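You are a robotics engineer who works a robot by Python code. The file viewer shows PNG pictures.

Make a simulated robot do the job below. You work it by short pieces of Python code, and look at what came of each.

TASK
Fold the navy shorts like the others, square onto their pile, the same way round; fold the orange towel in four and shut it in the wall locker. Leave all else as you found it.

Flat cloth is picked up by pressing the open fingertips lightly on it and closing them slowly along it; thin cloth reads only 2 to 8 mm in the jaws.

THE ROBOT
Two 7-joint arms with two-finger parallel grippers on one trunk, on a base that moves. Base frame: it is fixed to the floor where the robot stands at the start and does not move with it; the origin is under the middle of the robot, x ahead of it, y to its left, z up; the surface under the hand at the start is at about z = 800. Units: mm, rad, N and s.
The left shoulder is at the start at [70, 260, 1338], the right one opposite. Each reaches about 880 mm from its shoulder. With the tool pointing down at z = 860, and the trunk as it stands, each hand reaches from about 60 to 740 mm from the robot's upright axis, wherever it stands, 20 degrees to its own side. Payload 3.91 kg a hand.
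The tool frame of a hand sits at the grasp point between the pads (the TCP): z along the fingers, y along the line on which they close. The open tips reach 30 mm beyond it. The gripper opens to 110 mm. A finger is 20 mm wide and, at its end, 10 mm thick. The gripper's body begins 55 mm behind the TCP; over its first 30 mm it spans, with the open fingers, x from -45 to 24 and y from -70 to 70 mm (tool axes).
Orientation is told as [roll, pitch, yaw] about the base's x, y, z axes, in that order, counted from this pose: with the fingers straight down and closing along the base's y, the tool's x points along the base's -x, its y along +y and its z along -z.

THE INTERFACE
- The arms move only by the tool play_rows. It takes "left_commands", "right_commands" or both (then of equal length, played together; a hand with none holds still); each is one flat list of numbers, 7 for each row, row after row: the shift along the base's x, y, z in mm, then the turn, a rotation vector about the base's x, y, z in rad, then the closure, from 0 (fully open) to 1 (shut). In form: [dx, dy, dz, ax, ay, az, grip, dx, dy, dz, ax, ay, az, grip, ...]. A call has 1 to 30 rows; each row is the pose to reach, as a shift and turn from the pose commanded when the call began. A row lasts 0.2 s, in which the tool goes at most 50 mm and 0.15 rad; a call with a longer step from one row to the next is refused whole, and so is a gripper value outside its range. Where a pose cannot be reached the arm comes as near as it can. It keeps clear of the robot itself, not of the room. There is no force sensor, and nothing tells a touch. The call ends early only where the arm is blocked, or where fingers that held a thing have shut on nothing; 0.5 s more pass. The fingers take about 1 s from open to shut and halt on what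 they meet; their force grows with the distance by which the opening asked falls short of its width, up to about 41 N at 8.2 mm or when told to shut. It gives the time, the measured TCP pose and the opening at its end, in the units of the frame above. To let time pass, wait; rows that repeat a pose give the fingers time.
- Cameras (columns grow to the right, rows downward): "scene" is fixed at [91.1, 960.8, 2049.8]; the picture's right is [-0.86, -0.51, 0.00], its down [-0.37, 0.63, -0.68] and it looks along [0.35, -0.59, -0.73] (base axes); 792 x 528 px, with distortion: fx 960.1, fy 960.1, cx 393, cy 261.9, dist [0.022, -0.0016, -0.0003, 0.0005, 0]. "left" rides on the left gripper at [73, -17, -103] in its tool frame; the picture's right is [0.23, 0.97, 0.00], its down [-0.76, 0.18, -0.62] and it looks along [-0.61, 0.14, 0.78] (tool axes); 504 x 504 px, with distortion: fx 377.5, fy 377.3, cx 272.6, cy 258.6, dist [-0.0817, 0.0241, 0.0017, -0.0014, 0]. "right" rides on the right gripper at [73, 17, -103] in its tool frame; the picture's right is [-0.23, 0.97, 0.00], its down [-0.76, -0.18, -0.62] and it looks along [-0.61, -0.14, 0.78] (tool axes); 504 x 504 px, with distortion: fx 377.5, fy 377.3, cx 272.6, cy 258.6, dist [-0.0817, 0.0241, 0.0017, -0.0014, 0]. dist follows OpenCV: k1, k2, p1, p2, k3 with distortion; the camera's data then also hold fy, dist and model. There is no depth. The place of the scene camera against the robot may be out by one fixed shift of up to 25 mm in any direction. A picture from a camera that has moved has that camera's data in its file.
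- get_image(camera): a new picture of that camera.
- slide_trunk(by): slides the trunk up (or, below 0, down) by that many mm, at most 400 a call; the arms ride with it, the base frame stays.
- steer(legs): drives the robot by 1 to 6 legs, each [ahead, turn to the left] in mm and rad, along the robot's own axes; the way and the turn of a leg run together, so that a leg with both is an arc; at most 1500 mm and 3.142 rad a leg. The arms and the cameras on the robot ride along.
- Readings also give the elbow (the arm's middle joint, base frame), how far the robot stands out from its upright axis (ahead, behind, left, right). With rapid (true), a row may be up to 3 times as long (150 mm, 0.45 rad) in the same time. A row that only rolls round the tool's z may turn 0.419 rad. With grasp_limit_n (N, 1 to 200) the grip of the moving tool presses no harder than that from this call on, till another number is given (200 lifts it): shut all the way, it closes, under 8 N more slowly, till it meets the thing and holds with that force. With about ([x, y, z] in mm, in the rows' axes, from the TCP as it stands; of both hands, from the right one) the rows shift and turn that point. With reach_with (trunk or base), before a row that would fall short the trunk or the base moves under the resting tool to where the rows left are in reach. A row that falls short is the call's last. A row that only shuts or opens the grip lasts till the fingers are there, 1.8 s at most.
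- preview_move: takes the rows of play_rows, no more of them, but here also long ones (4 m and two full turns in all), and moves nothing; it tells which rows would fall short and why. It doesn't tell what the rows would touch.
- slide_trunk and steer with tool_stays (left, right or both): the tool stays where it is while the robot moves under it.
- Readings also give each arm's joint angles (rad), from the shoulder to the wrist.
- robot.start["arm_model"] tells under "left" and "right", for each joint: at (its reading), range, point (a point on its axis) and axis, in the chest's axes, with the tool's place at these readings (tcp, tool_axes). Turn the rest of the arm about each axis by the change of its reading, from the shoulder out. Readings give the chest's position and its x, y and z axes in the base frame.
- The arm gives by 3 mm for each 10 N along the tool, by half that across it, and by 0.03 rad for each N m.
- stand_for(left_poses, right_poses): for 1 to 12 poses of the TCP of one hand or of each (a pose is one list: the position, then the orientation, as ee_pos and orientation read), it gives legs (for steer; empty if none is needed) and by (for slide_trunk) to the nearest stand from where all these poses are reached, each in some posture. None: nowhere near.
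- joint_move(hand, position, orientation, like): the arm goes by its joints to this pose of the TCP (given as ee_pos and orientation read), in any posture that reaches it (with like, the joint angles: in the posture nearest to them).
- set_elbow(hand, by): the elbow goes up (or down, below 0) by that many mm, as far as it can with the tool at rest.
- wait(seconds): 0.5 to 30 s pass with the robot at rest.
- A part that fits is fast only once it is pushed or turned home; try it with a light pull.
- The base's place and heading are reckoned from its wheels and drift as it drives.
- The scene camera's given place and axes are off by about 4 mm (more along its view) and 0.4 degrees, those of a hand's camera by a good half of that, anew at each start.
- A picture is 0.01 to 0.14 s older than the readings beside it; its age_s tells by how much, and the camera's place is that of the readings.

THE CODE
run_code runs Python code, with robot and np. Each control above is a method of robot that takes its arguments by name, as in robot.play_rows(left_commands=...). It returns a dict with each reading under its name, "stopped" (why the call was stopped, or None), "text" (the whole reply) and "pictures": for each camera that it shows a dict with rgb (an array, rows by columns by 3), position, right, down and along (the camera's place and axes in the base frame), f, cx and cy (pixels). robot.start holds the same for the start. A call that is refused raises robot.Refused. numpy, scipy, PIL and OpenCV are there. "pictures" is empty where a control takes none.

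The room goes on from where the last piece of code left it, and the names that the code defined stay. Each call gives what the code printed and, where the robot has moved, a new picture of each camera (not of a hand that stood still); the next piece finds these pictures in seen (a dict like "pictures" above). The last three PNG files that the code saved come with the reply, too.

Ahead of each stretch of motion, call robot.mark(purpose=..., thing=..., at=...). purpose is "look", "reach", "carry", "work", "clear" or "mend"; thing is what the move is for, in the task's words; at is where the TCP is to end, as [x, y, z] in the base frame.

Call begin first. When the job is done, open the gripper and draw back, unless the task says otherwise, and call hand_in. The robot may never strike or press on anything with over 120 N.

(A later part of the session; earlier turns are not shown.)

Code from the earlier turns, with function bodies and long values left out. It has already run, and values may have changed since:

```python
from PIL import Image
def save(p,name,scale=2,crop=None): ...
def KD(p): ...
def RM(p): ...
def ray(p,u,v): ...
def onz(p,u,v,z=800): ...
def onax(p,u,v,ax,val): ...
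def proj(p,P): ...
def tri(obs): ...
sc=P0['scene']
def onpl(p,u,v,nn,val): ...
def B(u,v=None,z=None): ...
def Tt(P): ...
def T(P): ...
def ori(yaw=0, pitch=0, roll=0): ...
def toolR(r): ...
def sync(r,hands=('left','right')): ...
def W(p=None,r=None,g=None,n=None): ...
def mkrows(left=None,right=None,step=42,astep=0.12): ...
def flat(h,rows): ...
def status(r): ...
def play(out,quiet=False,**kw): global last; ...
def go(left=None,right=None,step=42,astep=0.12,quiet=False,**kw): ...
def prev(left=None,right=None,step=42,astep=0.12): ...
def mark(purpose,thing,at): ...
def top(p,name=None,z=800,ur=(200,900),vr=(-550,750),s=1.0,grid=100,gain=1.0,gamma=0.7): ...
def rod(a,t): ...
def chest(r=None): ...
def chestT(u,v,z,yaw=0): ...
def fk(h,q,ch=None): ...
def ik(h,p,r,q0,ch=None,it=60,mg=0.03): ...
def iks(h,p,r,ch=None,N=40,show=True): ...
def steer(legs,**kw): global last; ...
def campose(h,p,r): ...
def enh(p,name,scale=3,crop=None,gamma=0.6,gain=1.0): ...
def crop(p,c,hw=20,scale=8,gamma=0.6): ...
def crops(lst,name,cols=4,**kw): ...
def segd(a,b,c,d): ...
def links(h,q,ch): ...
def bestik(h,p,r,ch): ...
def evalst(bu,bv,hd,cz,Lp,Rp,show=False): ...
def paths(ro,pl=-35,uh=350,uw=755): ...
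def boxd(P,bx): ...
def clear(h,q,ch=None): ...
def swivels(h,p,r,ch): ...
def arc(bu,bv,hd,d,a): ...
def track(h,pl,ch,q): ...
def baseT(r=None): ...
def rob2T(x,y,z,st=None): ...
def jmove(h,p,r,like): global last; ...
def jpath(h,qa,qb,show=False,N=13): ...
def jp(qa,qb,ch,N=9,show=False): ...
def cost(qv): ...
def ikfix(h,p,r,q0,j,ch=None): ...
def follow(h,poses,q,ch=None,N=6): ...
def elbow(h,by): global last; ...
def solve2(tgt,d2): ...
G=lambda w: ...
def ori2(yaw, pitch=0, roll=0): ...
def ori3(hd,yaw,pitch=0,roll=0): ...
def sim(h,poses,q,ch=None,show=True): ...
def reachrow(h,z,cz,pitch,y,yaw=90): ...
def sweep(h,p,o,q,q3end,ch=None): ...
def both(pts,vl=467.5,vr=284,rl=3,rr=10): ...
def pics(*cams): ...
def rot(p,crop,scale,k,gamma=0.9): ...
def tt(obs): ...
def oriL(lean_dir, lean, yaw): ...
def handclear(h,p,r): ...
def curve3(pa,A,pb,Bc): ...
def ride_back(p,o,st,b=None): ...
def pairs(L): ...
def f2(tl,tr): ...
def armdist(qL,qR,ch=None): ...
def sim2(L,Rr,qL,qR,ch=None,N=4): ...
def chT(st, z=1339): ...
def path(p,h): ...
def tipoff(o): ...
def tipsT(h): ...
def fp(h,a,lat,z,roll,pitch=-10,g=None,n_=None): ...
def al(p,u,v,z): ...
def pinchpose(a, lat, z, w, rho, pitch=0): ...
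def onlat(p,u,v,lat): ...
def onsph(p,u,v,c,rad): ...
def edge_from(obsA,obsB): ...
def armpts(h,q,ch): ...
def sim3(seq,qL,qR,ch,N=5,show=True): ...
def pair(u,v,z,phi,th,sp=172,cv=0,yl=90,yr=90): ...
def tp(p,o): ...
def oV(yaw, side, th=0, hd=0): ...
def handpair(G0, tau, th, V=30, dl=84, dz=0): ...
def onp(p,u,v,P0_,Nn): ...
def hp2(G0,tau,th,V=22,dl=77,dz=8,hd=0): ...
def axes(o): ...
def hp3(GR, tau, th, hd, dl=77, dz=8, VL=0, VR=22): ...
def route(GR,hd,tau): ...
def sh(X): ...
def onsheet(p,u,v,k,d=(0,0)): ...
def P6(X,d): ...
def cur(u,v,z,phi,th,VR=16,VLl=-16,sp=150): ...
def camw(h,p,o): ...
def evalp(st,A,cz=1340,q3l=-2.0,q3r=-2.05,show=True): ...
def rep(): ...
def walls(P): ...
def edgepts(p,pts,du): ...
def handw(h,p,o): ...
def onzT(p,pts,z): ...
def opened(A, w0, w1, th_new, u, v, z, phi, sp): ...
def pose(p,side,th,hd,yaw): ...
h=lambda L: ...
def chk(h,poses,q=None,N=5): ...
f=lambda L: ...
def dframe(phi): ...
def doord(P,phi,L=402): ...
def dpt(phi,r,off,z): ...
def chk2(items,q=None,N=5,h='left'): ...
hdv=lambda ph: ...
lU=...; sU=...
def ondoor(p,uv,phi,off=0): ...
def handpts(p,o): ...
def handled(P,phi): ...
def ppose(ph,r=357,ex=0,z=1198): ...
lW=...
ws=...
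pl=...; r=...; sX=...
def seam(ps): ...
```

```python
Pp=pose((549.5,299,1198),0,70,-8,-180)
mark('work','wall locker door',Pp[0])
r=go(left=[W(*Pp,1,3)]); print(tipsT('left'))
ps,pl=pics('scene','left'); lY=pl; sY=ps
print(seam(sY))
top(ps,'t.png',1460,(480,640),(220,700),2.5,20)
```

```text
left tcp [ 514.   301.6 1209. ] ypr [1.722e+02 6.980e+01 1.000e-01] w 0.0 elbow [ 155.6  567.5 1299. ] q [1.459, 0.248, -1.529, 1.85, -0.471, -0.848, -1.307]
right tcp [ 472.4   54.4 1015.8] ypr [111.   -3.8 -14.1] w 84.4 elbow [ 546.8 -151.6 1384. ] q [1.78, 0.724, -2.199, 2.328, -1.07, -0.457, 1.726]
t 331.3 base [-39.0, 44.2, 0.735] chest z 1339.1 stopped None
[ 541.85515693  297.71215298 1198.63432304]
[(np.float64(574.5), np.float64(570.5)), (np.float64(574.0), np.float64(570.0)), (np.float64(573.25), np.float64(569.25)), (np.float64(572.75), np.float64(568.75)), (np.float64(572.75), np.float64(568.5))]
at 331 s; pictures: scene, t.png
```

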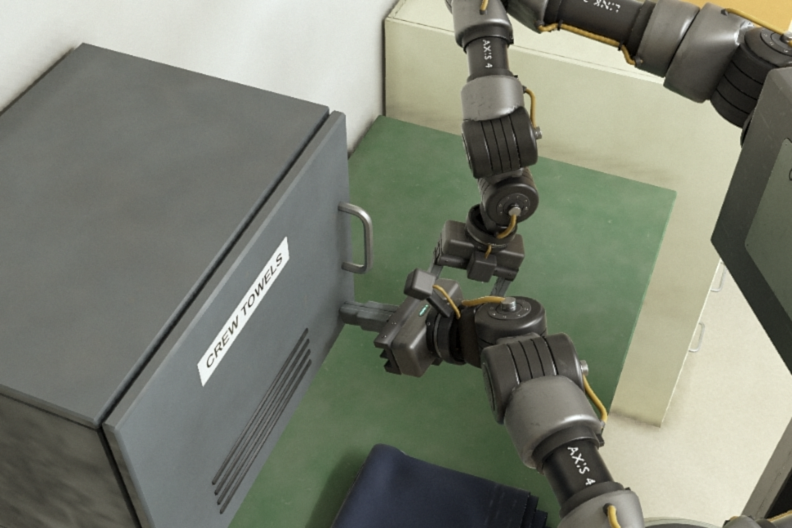

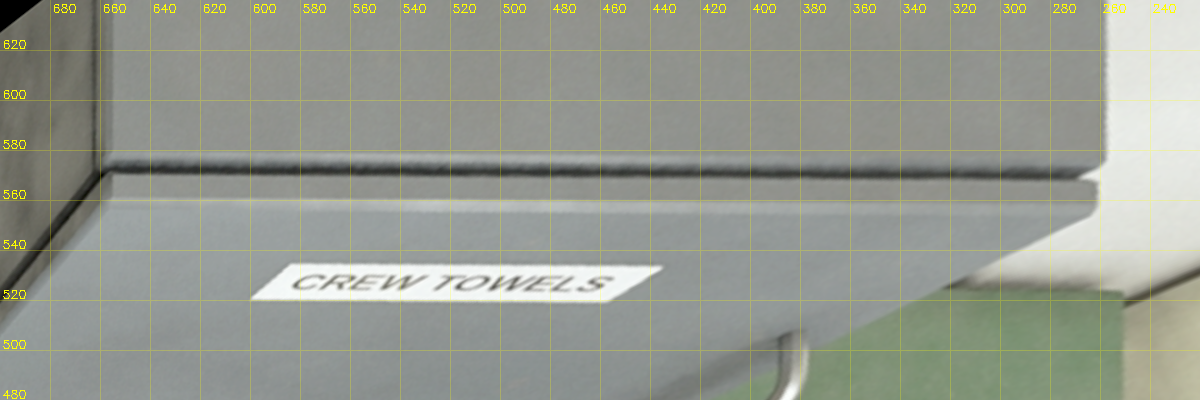

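```python
Pe=pose((420,345,1200),0,52,-14,-180)
ws=[W(*pose((515,303,1198),0,68,-8,-180),1,2),W(*Pe,0,5)]
r=prev(left=ws)
if 'every row' in r['text']:
    mark('clear','wall locker door',Pe[0])
    r=go(left=ws); print(tipsT('left'))
    ps,pl,pr=pics('scene','left','right'); lZ=pl; sZ=ps
    print(seam(sZ))
    enh(ps,'s.png',2,None,0.8); enh(sc,'s0.png',2,None,0.8)
    enh(pl,'l.png',2,None,0.7)
```

```text
7 rows; every row is in reach
left tcp [ 397.7  349.2 1218.3] ypr [ 1.657e+02  5.190e+01 -1.000e-01] w 109.6 elbow [  97.4  618.4 1375. ] q [1.662, 0.454, -1.459, 2.161, -1.023, -0.527, -0.831]
right tcp [ 475.2   53.9 1013.9] ypr [111.   -3.9 -14. ] w 84.4 elbow [ 546.8 -151.6 1383. ] q [1.778, 0.724, -2.199, 2.328, -1.07, -0.459, 1.726]
t 333.4 base [-38.9, 44.3, 0.735] chest z 1339.1 stopped None
[ 420.624334    343.42147677 1199.79307163]
[(np.float64(574.5), np.float64(570.5)), (np.float64(574.0), np.float64(570.0)), (np.float64(573.25), np.float64(569.25)), (np.float64(572.75), np.float64(568.75)), (np.float64(572.75), np.float64(568.5))]
at 333 s; pictures: scene, left, s.png, s0.png, l.png
```

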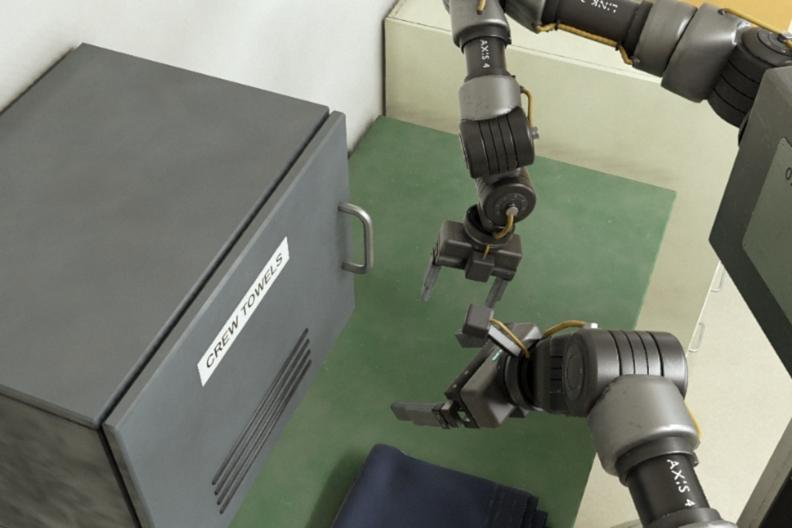

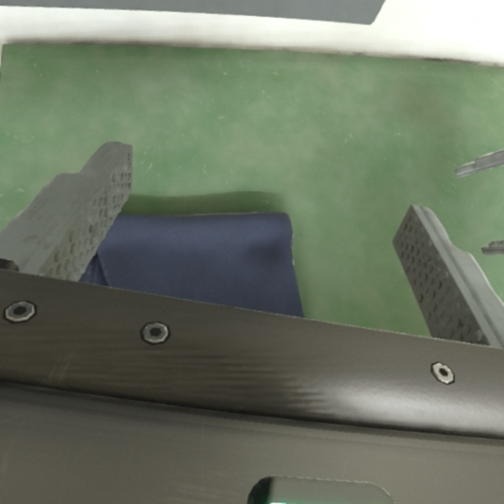

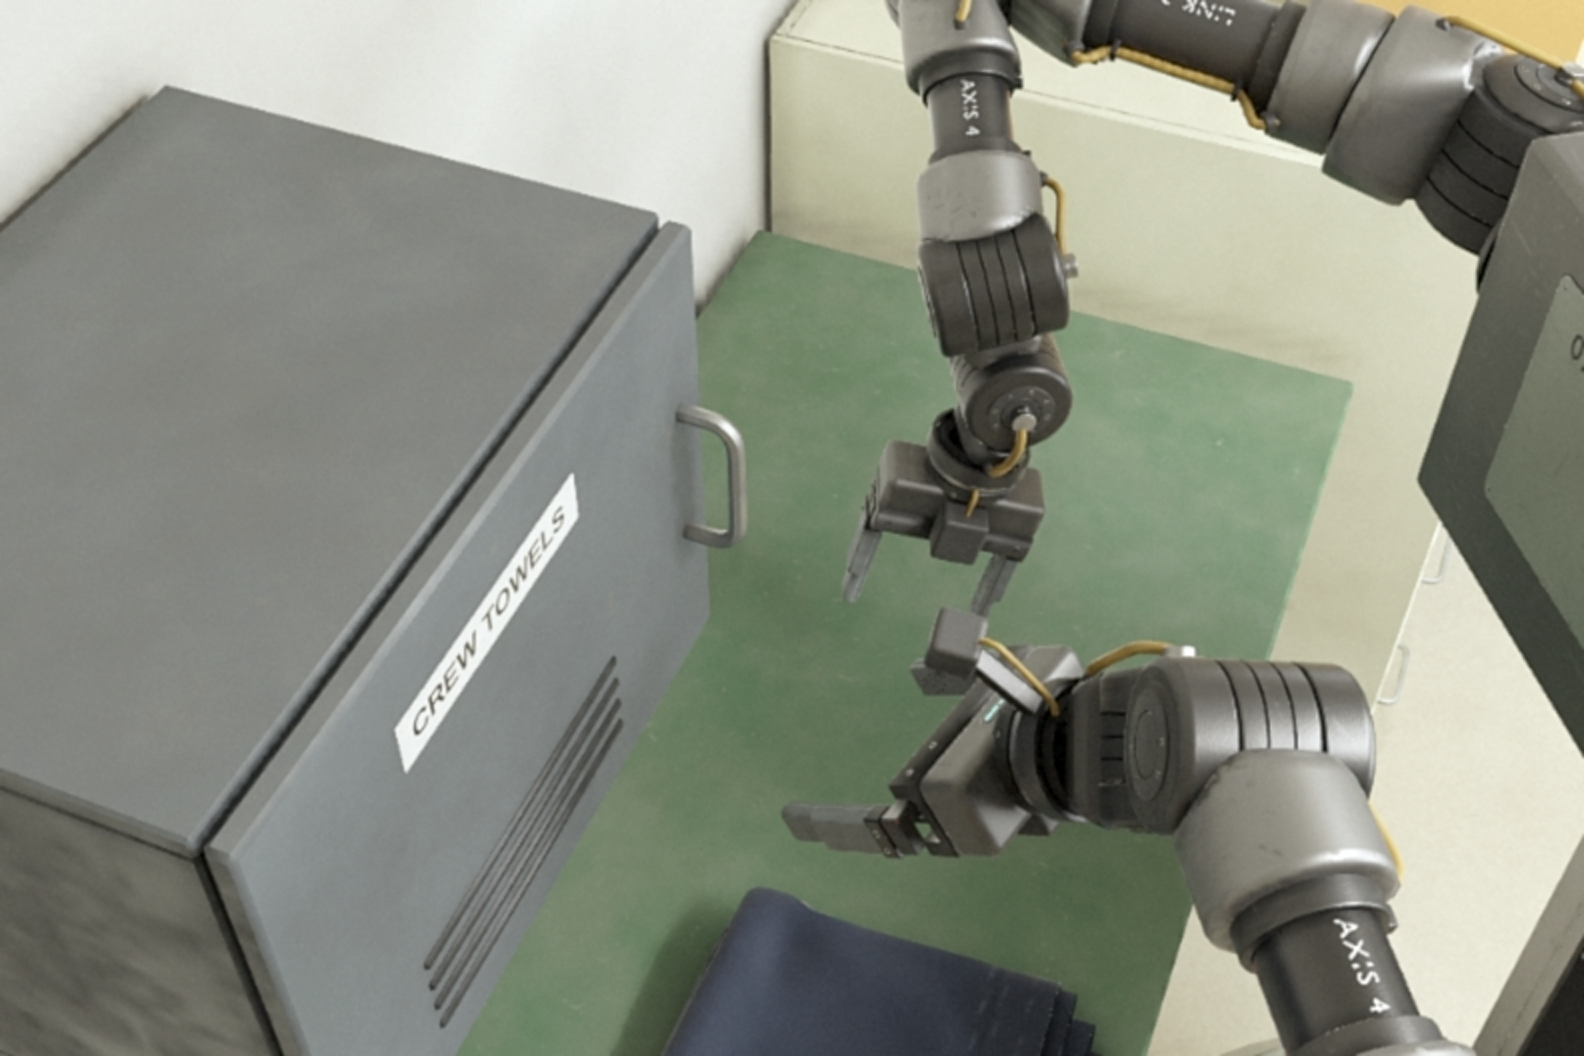

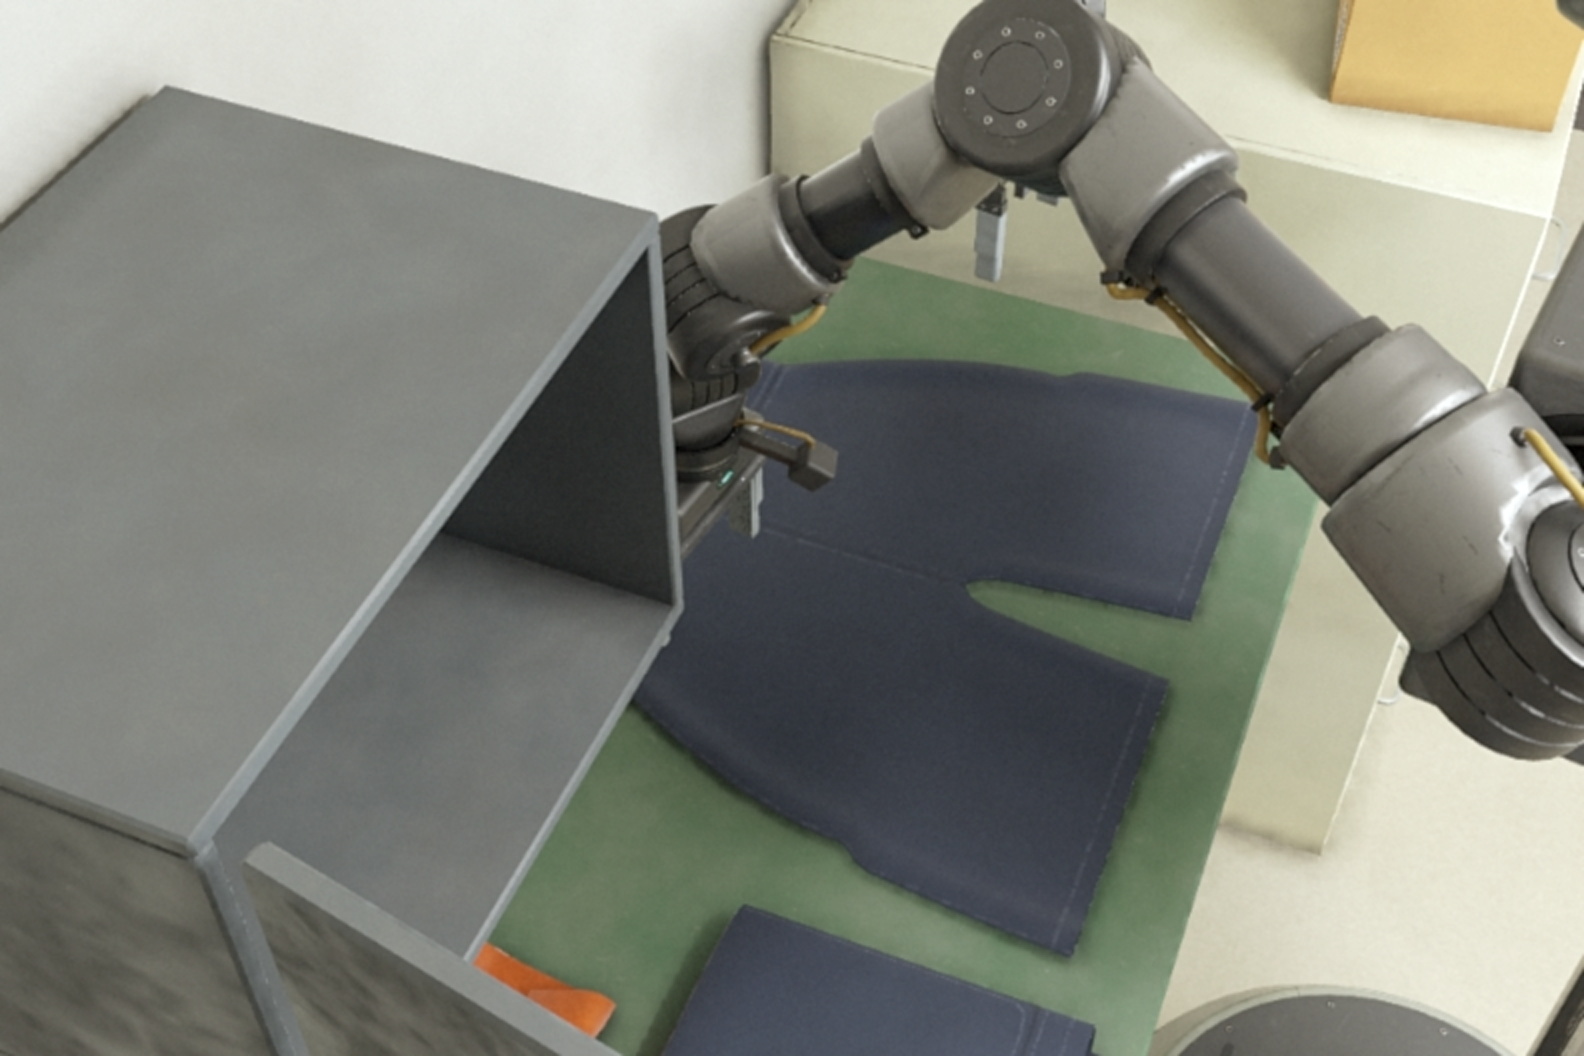

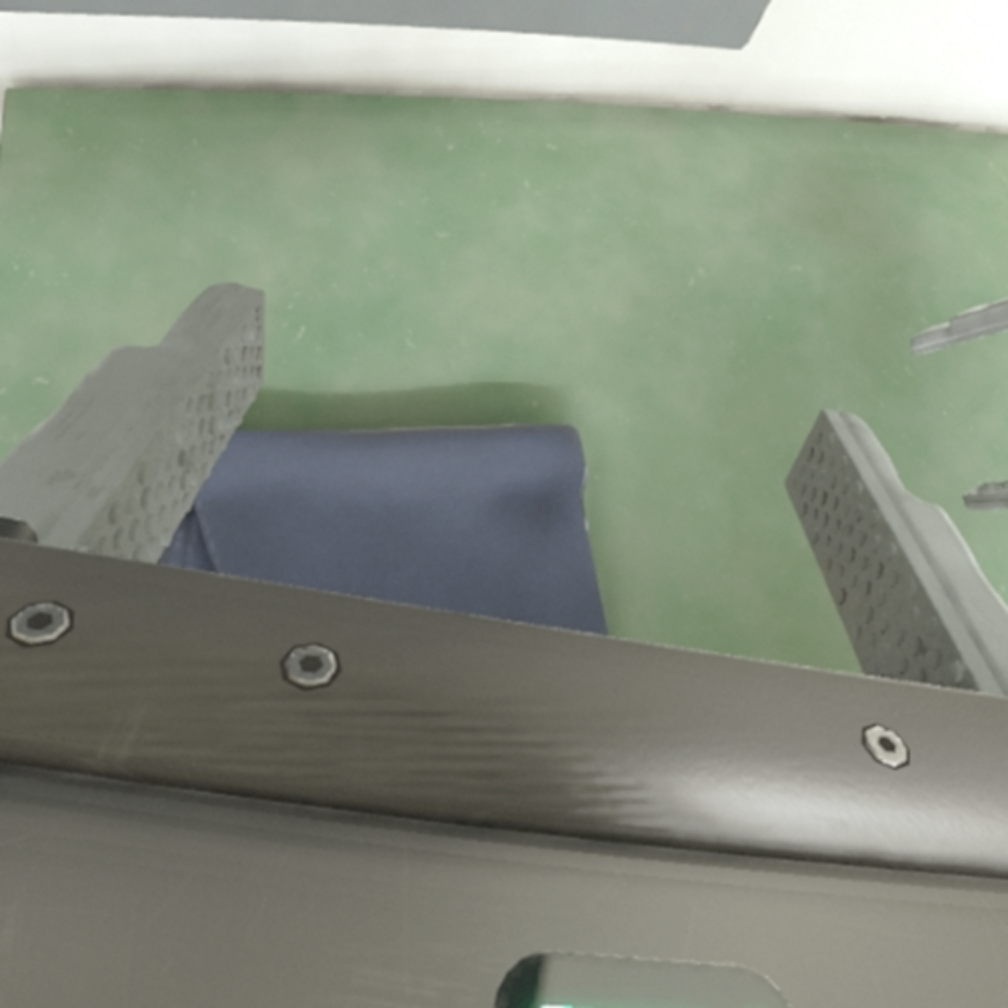

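```python
a=top(sc,None,840,(200,600),(180,420),2.5,50,1.6,0.6); b=top(sU,None,862,(200,600),(180,420),2.5,50,1.6,0.6)
Image.fromarray(np.hstack([a,b])).save('cmp.png')
top(lU,'t.png',862,(200,480),(200,600),3,50,1.0,0.8)
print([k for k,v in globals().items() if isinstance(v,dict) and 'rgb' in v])
```

```text
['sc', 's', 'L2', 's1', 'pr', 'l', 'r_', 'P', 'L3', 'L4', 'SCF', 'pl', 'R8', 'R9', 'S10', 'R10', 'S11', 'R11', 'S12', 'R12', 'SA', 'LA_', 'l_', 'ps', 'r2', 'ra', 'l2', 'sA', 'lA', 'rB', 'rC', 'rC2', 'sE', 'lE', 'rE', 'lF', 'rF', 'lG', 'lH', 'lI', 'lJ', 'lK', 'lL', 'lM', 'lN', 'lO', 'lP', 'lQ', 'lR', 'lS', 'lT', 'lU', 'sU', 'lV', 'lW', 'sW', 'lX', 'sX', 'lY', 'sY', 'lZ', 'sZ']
at 333 s; pictures: cmp.png, t.png
```

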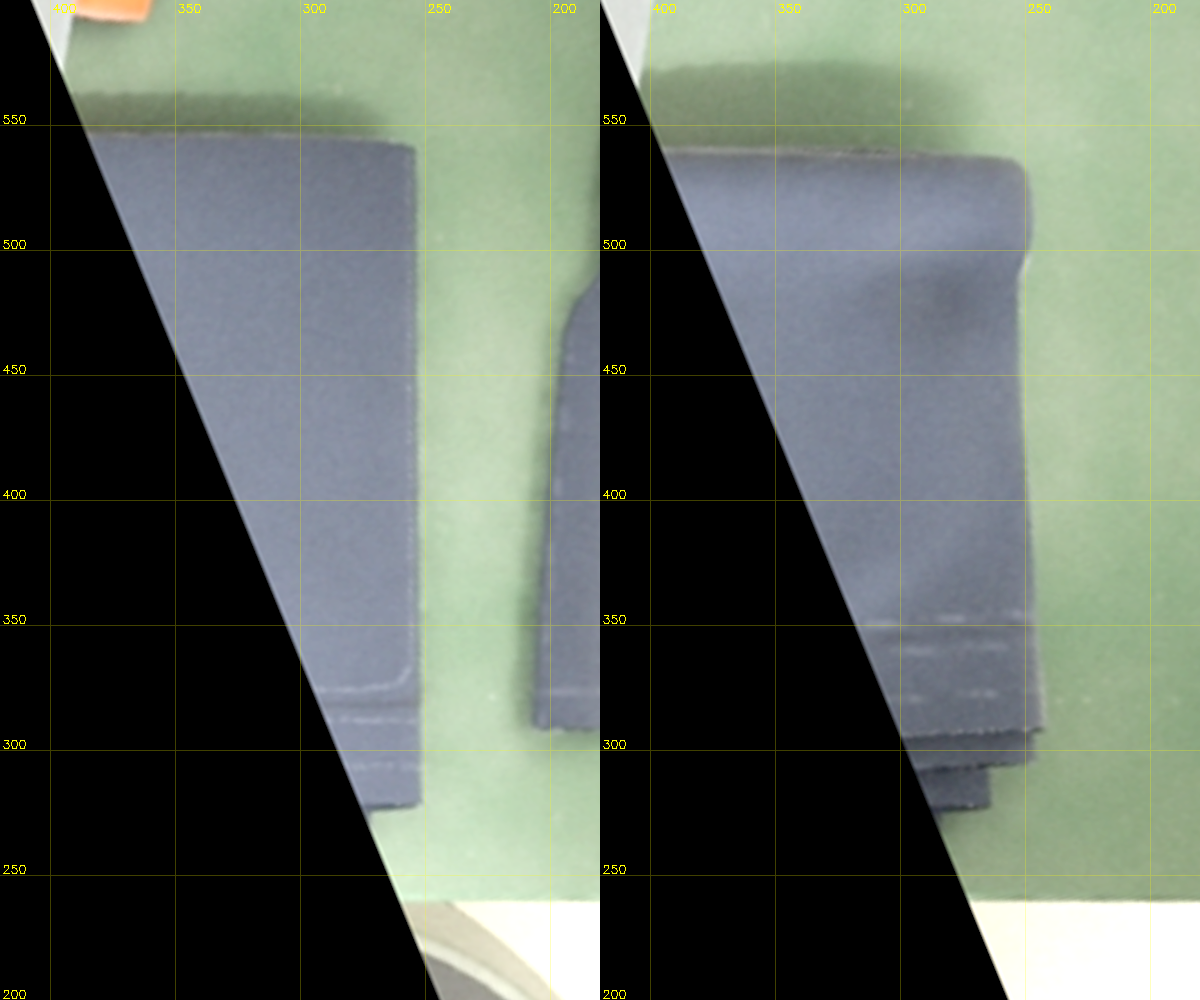

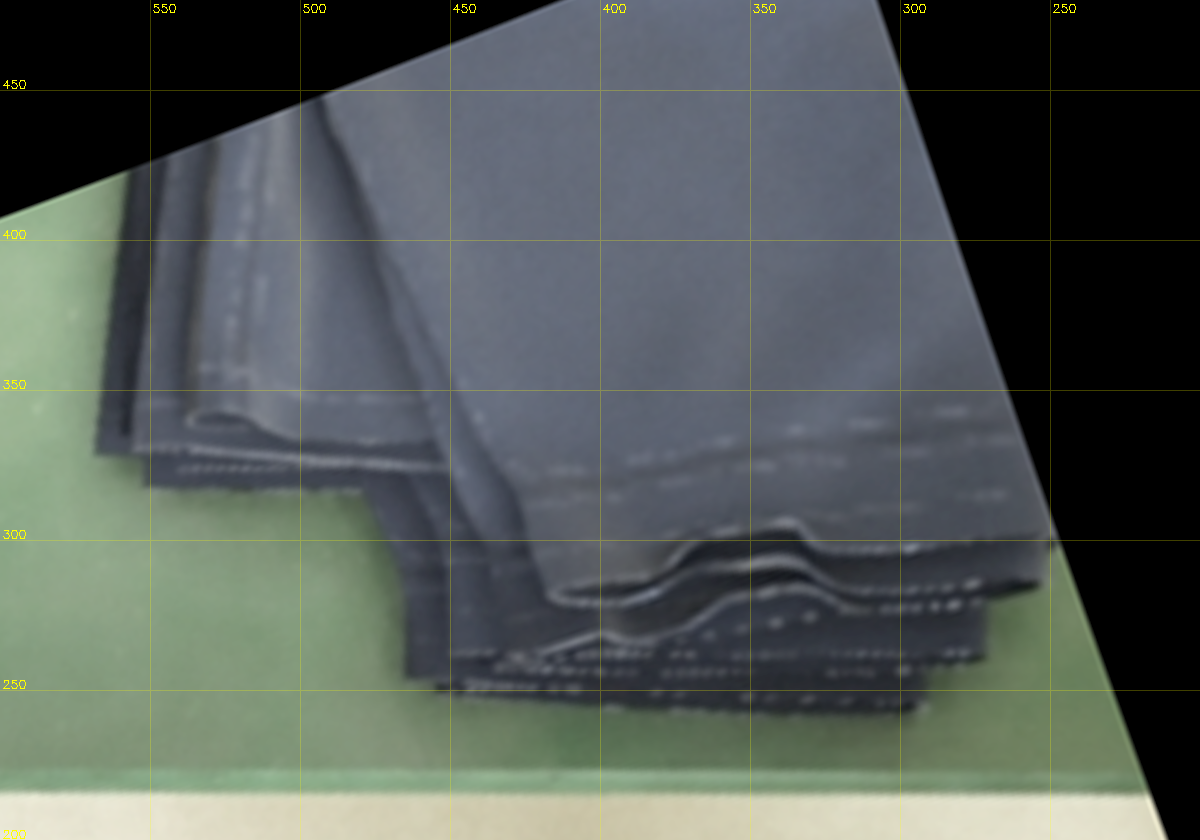

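Request:
hand_in()

```text
Handed in.
```

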